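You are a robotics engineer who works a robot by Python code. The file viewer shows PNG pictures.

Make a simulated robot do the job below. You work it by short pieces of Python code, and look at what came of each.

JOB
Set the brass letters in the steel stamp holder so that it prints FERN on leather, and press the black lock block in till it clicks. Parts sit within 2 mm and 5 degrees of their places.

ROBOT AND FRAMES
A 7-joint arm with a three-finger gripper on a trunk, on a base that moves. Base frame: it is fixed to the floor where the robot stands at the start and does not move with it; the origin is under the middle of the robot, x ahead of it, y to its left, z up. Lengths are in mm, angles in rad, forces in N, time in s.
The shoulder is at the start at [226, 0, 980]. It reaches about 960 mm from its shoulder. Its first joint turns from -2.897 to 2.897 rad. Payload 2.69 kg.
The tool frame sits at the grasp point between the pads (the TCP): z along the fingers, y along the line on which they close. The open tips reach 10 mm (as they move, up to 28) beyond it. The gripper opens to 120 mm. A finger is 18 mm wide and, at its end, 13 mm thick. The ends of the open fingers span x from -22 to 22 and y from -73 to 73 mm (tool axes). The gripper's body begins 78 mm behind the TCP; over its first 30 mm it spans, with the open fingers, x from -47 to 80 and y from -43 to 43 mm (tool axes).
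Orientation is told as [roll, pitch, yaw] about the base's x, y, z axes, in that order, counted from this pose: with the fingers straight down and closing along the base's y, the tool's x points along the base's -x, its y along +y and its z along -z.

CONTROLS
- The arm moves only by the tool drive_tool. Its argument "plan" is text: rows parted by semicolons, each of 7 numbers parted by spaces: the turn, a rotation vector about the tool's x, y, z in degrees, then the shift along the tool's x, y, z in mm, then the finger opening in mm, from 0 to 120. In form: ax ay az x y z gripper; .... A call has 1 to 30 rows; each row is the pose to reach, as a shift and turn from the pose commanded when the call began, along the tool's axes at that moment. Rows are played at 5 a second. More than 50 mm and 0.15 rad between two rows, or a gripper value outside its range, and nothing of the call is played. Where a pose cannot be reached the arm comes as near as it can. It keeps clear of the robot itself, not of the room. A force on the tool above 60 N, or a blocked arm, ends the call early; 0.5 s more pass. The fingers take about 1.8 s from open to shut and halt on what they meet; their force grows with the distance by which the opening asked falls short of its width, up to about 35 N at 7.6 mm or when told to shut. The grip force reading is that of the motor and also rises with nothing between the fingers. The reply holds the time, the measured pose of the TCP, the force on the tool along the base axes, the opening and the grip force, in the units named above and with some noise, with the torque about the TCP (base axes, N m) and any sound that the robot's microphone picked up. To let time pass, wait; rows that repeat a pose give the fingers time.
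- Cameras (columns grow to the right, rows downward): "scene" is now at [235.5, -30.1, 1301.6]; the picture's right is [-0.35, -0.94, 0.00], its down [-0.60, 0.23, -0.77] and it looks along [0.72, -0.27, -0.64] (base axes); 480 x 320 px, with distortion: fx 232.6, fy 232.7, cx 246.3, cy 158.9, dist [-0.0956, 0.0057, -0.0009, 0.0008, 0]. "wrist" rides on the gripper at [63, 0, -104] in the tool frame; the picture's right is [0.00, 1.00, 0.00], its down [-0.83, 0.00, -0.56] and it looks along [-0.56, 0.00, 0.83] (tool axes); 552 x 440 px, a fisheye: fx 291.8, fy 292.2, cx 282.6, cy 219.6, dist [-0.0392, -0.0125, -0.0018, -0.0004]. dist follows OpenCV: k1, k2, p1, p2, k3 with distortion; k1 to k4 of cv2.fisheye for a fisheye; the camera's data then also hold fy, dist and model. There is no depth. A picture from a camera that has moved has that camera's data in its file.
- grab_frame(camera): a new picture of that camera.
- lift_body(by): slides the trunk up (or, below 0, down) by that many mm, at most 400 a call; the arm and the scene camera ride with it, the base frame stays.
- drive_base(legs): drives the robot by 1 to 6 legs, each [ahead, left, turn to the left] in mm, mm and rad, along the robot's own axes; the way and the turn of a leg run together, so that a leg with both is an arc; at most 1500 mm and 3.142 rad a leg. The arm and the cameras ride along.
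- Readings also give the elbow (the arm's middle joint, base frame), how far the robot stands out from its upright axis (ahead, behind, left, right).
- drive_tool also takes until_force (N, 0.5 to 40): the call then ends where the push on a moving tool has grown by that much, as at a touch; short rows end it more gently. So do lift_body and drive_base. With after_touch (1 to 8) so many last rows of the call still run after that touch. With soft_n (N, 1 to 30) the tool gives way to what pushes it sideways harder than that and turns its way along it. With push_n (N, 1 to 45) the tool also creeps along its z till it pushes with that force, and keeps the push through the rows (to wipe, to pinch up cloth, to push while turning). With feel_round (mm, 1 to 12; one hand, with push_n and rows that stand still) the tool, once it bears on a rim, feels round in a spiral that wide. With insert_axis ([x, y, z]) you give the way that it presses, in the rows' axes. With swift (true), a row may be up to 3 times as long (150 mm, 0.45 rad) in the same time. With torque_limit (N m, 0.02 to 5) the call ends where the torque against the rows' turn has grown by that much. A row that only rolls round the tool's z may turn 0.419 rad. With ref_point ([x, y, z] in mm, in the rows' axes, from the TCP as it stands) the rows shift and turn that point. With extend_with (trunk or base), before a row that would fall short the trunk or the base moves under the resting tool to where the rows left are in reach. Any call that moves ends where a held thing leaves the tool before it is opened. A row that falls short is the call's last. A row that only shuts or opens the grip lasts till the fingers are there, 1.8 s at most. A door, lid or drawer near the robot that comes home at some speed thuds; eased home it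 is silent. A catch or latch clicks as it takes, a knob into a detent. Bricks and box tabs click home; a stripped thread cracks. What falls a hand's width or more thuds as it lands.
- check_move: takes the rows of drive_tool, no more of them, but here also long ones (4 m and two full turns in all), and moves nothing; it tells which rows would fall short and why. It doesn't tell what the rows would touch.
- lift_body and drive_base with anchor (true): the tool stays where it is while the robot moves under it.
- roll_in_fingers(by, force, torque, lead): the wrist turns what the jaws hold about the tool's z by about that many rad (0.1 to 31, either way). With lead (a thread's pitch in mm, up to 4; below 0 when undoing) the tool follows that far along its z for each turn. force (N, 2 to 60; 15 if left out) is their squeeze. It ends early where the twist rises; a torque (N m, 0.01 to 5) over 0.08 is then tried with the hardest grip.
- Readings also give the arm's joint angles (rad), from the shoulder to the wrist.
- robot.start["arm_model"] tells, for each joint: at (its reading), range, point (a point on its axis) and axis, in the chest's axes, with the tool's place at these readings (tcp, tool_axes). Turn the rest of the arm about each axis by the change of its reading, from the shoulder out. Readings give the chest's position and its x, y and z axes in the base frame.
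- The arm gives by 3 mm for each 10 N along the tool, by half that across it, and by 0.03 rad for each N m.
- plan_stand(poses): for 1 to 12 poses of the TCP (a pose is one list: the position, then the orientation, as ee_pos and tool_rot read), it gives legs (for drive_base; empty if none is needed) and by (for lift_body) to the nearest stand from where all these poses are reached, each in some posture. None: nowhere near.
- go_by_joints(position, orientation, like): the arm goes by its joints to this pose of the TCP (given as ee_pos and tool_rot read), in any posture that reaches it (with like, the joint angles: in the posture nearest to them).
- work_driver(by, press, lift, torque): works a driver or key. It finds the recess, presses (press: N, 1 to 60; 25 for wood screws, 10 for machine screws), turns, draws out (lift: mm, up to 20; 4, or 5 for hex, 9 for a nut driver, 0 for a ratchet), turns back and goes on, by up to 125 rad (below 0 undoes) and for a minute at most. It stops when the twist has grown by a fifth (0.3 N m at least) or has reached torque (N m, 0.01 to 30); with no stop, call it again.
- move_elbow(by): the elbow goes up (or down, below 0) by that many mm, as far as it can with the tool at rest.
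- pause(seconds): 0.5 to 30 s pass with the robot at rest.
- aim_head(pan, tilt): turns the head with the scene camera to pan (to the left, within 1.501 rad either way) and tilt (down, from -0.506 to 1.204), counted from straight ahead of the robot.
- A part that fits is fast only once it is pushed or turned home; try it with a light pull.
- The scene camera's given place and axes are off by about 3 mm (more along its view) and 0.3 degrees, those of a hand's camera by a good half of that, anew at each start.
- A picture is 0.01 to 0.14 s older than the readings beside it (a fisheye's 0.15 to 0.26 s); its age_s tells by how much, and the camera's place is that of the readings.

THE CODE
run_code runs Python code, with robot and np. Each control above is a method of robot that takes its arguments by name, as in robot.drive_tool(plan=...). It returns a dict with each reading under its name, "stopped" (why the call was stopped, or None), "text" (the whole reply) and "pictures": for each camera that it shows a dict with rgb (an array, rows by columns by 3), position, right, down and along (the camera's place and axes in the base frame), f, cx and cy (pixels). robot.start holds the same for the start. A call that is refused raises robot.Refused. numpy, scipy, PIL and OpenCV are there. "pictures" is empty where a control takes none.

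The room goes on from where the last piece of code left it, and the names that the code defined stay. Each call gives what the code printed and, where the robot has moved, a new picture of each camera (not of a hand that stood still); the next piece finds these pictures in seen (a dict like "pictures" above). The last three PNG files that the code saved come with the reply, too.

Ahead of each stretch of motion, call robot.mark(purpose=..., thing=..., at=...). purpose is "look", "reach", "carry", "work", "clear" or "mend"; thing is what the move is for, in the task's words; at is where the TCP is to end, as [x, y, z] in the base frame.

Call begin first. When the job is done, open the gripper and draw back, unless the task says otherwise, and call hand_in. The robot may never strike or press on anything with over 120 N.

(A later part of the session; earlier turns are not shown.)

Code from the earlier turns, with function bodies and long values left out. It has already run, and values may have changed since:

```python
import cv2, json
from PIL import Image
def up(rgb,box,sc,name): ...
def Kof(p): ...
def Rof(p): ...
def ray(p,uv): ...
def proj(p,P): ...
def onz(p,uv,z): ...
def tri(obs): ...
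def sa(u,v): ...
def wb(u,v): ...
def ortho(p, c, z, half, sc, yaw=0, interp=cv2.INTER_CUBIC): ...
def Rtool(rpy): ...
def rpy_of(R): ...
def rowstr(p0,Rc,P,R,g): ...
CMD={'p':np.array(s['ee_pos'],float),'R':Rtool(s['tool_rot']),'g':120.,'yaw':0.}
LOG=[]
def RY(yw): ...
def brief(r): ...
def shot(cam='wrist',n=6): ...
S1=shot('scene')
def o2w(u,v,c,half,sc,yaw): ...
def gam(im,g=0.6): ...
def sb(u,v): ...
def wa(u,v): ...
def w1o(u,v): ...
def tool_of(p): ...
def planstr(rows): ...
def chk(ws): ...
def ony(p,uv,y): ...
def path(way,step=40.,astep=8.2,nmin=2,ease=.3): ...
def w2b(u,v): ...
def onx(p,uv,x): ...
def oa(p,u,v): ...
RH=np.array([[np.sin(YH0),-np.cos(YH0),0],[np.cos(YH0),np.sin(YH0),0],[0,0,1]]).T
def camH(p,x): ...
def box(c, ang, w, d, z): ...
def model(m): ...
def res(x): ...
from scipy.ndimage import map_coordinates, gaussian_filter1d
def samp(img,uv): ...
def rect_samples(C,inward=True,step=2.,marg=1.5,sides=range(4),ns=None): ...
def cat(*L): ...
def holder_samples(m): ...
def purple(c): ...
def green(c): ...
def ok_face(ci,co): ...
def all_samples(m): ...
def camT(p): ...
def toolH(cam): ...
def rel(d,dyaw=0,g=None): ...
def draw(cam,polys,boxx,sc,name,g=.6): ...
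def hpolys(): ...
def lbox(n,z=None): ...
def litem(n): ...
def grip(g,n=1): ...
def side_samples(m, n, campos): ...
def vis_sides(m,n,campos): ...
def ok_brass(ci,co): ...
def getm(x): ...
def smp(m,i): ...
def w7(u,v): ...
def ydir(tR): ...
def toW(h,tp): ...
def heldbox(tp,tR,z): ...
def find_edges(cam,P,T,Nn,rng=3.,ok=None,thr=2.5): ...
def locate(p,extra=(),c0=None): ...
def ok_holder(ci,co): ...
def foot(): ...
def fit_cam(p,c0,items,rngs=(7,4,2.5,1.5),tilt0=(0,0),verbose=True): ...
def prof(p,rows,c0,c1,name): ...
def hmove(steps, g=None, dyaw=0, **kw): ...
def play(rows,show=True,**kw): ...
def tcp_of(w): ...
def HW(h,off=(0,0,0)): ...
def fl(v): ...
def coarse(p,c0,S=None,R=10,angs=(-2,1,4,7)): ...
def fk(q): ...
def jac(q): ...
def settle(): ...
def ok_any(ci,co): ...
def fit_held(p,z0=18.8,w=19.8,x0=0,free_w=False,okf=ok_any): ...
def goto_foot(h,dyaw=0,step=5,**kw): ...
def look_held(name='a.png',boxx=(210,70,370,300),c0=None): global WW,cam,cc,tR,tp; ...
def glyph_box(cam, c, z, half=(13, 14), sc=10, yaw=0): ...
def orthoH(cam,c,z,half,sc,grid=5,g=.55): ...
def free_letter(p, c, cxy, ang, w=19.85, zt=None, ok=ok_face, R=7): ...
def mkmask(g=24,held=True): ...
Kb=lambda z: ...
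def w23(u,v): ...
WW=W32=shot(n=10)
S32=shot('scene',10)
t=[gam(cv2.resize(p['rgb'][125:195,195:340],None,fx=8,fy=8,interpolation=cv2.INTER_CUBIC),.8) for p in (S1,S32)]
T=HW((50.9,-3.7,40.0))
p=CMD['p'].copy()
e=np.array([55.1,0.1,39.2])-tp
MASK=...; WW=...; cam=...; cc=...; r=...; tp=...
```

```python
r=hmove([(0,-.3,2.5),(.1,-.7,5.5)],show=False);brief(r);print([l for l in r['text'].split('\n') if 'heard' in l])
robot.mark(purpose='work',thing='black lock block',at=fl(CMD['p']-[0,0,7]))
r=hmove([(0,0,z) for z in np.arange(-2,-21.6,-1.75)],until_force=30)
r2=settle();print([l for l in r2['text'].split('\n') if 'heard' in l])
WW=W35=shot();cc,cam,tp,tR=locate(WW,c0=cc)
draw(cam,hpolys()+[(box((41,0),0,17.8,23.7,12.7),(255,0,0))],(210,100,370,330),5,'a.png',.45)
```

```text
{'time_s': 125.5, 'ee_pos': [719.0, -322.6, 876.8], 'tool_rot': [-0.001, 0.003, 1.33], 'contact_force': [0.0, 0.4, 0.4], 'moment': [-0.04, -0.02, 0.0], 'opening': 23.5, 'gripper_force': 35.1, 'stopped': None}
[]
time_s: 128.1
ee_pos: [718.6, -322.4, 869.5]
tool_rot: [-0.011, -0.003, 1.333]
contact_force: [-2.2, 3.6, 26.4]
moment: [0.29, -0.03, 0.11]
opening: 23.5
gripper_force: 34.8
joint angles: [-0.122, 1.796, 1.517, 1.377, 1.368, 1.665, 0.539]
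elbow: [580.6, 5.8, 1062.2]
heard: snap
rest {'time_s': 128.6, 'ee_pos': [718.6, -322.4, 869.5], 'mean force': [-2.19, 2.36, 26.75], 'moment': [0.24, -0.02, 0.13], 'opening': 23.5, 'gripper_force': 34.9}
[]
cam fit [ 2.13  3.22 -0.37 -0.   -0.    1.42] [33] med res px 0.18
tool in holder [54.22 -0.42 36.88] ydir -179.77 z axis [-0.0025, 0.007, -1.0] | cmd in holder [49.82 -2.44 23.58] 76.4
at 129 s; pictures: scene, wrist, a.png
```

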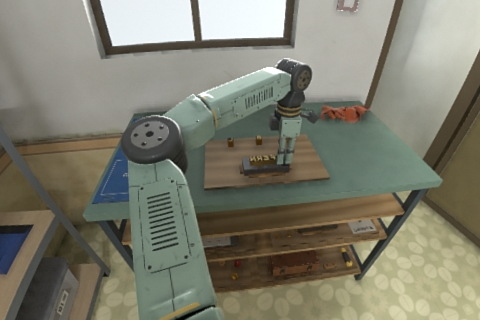

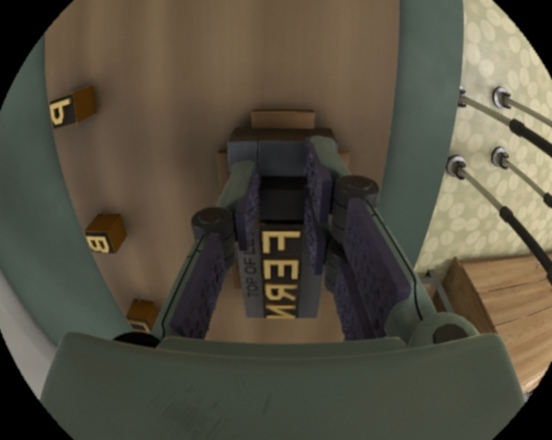

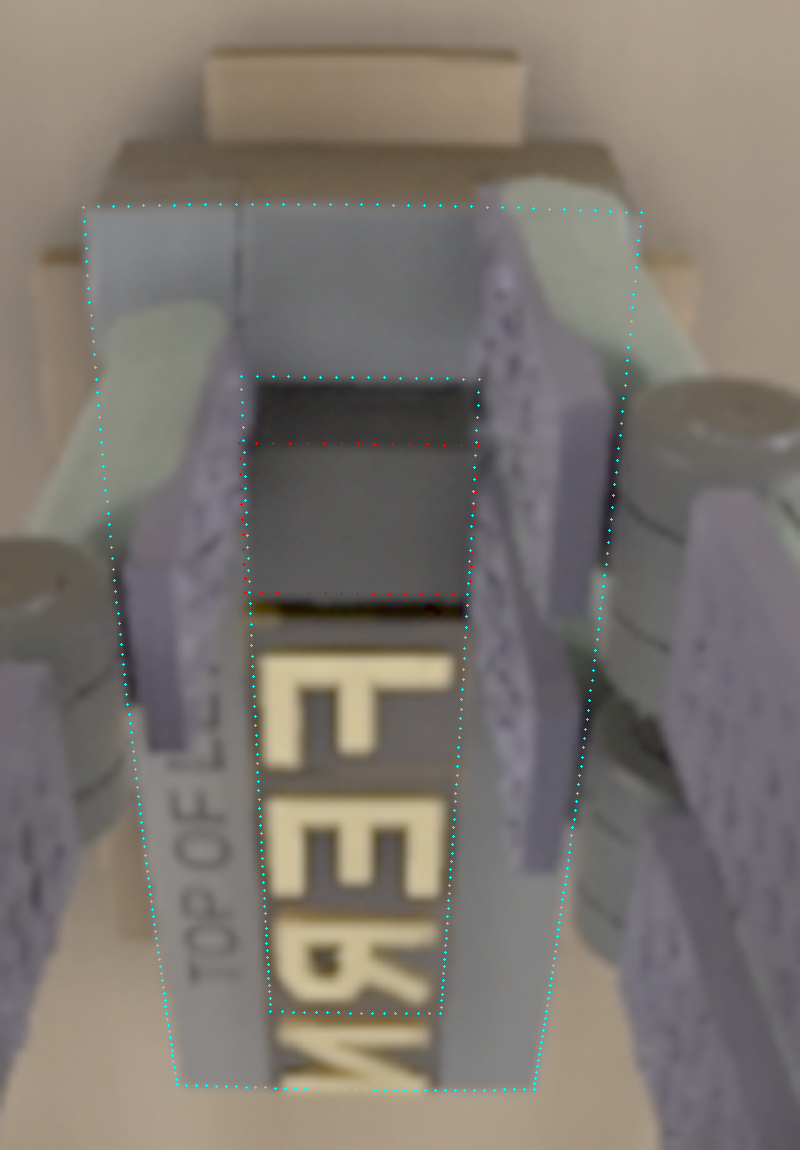

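```python
robot.mark(purpose='clear',thing='black lock block',at=fl(CMD['p']+[0,0,34]))
r=hmove([(-.1,-.15,3.5),(-.2,-.3,7),(-.2,-.35,9.7)])
r=grip(36.)
r=hmove([(0,0,5),(0,0,13),(0,0,24)],g=40);r2=settle();print([l for l in r2['text'].split('\n') if 'heard' in l])
MASK=mkmask(40,False);MASK[150:325,257:308]=True
WW=W36=shot(n=10);cc,cam,tp,tR=locate(WW,c0=cc)
draw(cam,hpolys()+[(box((41,0),0,17.8,23.7,14.2),(255,0,0)),(box((41,0),0,17.8,23.7,12.7),(0,255,0))],(235,115,330,240),8,'a.png',.45)
```

```text
time_s: 129.5
ee_pos: [718.8, -322.4, 869.5]
tool_rot: [-0.007, -0.003, 1.335]
contact_force: [-4.2, 2.8, 7.6]
moment: [0.09, -0.14, 0.16]
opening: 23.5
gripper_force: 35.0
joint angles: [-0.124, 1.799, 1.515, 1.377, 1.363, 1.667, 0.539]
elbow: [577.9, 10.2, 1060.1]
time_s: 130.9
ee_pos: [718.8, -322.3, 869.8]
tool_rot: [-0.008, -0.001, 1.336]
contact_force: [-0.1, 0.4, 0.7]
mean force: [-0.37, 0.12, -0.47]
moment: [0.0, -0.03, 0.04]
opening: 35.8
gripper_force: 0.1
joint angles: [-0.127, 1.801, 1.513, 1.382, 1.363, 1.665, 0.536]
elbow: [578.0, 9.1, 1059.3]
time_s: 131.9
ee_pos: [719.2, -322.8, 889.9]
tool_rot: [-0.001, -0.004, 1.335]
contact_force: [-1.1, 0.0, -0.9]
moment: [0.03, 0.01, -0.02]
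opening: 39.6
gripper_force: 0.0
joint angles: [-0.115, 1.824, 1.497, 1.346, 1.34, 1.698, 0.553]
elbow: [574.4, 4.6, 1072.0]
rest {'time_s': 132.4, 'ee_pos': [719.2, -322.9, 889.5], 'mean force': [-0.45, -0.02, 0.34], 'moment': [0.03, -0.01, -0.01], 'opening': 39.6, 'gripper_force': 0.1}
[]
cam fit [ 2.76  1.81 -0.54  0.    0.01  1.41] [42] med res px 0.16
tool in holder [53.91  0.9  56.3 ] ydir -179.65 z axis [-0.0023, -0.0009, -1.0] | cmd in holder [49.62 -2.79 57.28] 76.4
at 132 s; pictures: scene, wrist, a.png
```

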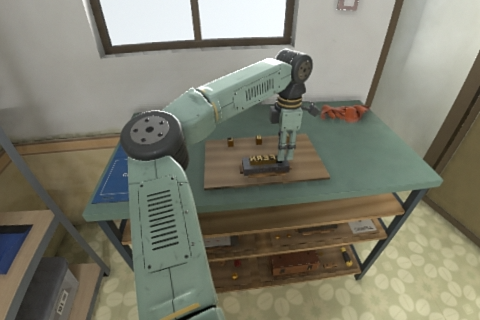

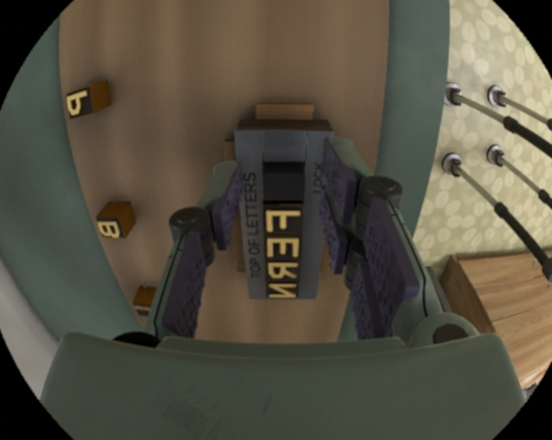

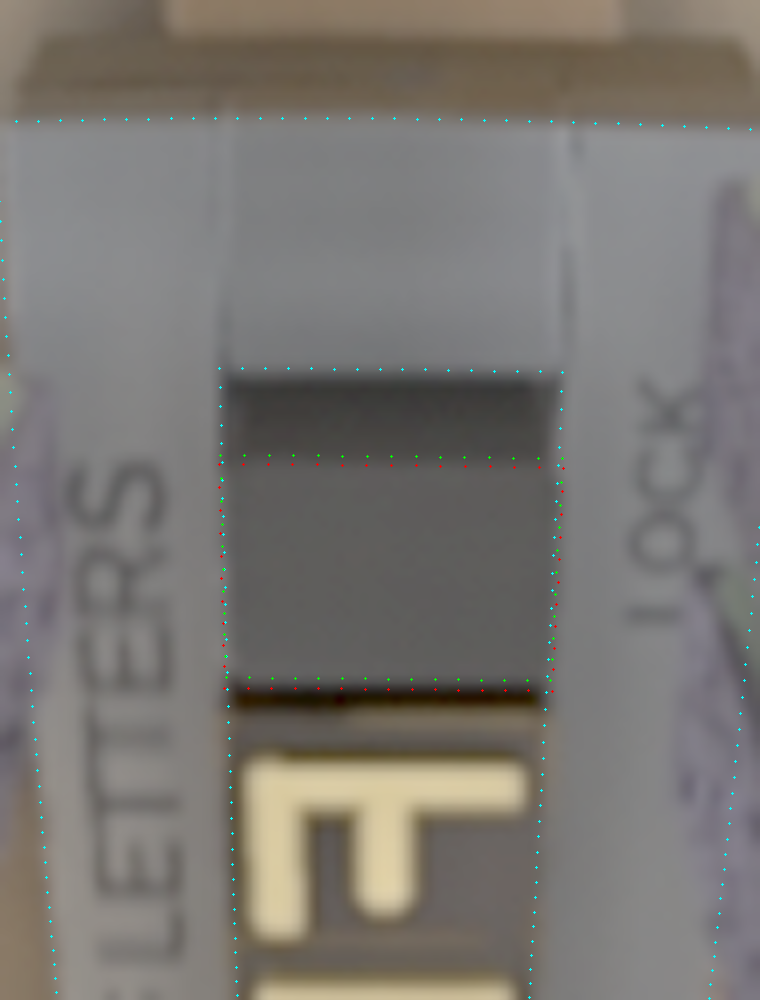

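```python
T=HW((-25,-100,105),(4,2,-1))
robot.mark(purpose='clear',thing='black lock block',at=fl(T))
p=CMD['p'].copy()
r=play(path([(*(p[:2]*.85+T[:2]*.15),p[2]+22,76.4,55),(*T,76.4,70)],step=28));r2=settle();print([l for l in r2['text'].split('\n') if 'heard' in l])
MASK=mkmask(70,False)
WW=W37=shot(n=10);cc,cam,tp,tR=locate(WW);c32,cam32,_,_=locate(W32)
for n,u in (('N',-41),('R',-20.3),('E',0),('F',20.3)): print(n,glyph_box(cam,(u,0),17.4,(10,11.5)))
Image.fromarray(np.vstack([orthoH(q,(0,-3),15.4,(75,26),8.5) for q in (cam32,cam)])).save('a.png')
def edge_v(q,u0,u1,v0,v1,z):
    U,V=np.meshgrid(np.linspace(u0,u1,30),np.arange(v0,v1,.05))
    im=samp(q['rgb'],proj(q,np.c_[U.ravel(),V.ravel(),np.full(U.size,z)]).reshape(U.shape+(2,))).mean(1)
    g=np.linalg.norm(gaussian_filter1d(im,6,axis=0,order=1),axis=1);return round(V[g.argmax(),0],2)
for q in (cam32,cam): print('block near/far edge',edge_v(q,36,47,-16,-9,15.4),edge_v(q,45,48.5,7,14,15.4),'foot',edge_v(q,36,47,-23,-16.5,15.4),'F near edge',edge_v(q,13,21,-16,-8,15.4))
print([(x['time_s'],x['heard']) for x in LOG if 'heard' in x])
Image.fromarray(gam(ortho(cam,(0,0),17.4,(60,18),8,np.pi/2))[:,::-1].copy()).save('b.png')
```

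```text
time_s: 134.1
ee_pos: [637.6, -223.7, 938.2]
tool_rot: [-0.001, -0.002, 1.333]
contact_force: [-0.1, -0.3, -0.4]
moment: [0.01, 0.03, -0.02]
opening: 68.2
gripper_force: 0.0
joint angles: [-0.456, 1.89, 1.319, 1.78, 1.201, 1.738, 0.412]
elbow: [544.6, 118.6, 1100.5]
rest {'time_s': 134.6, 'ee_pos': [639.6, -221.9, 937.1], 'mean force': [0.09, 0.0, -0.22], 'moment': [0.0, -0.04, 0.0], 'opening': 68.2, 'gripper_force': 0.0}
[]
cam fit [ 2.14 -0.33 -0.05 -0.02  0.02  1.22] [143] med res px 0.18
tool in holder [ -25.13 -101.16  105.25] ydir -179.86 z axis [-0.0015, -0.0061, -1.0] | cmd in holder [ -29. -102.  106.] 76.4
cam fit [ 3.22  0.04  0.68 -0.02  0.    1.27] [141] med res px 0.19
tool in holder [ -26.06 -101.25  106.3 ] ydir 179.85 z axis [0.0013, -0.0025, -1.0] | cmd in holder [ -29. -102.  106.] 76.4
N {'mid': array([-40.8 ,   0.35]), 'size': array([15.2, 19.7]), 'sd': array([51.43, 53.17])}
R {'mid': array([-20.15,   0.3 ]), 'size': array([14.3, 19.6]), 'sd': array([44.03, 55.31])}
E {'mid': array([-0.15,  0.25]), 'size': array([14.7, 20.3]), 'sd': array([42.53, 65.92])}
F {'mid': array([20.2 ,  0.45]), 'size': array([14.8, 19.9]), 'sd': array([42.2 , 55.26])}
block near/far edge -12.2 11.4 foot -19.2 F near edge -11.35
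block near/far edge -13.05 10.5 foot -19.2 F near edge -11.4
[(112.2, 'snap'), (117.3, 'pop'), (128.1, 'snap')]
at 135 s; pictures: scene, wrist, a.png, b.png
```

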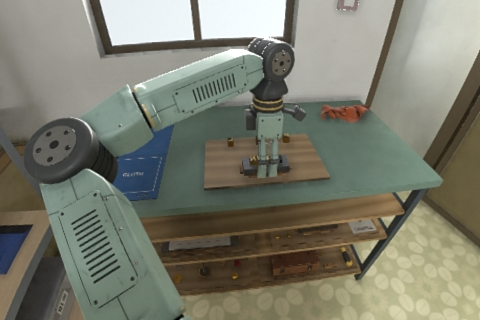

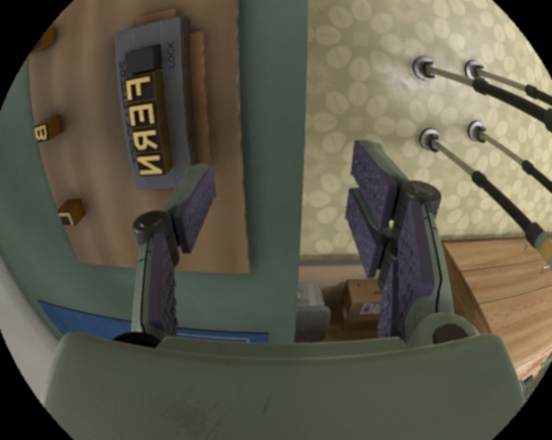

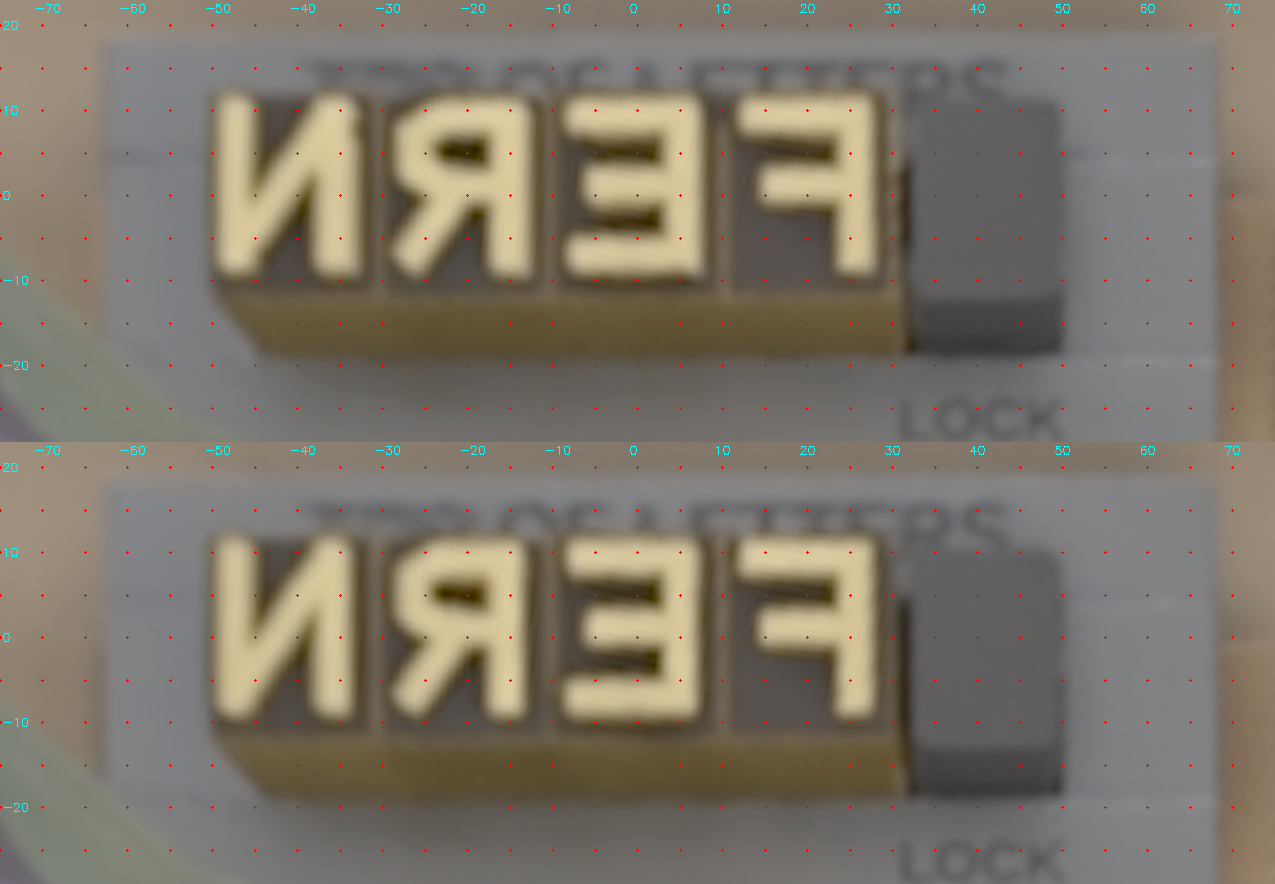

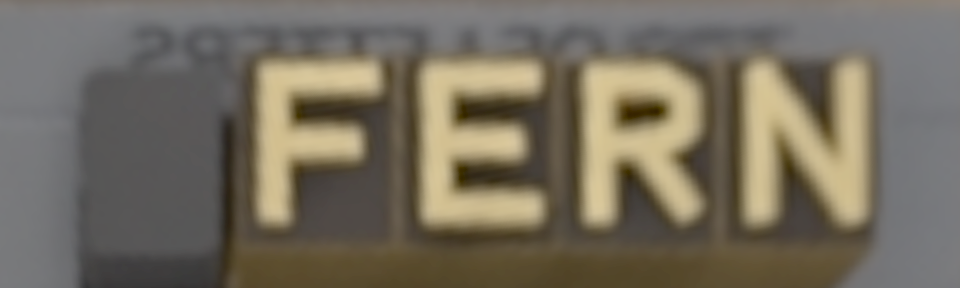

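Request:
hand_in()

```text
Handed in.
```

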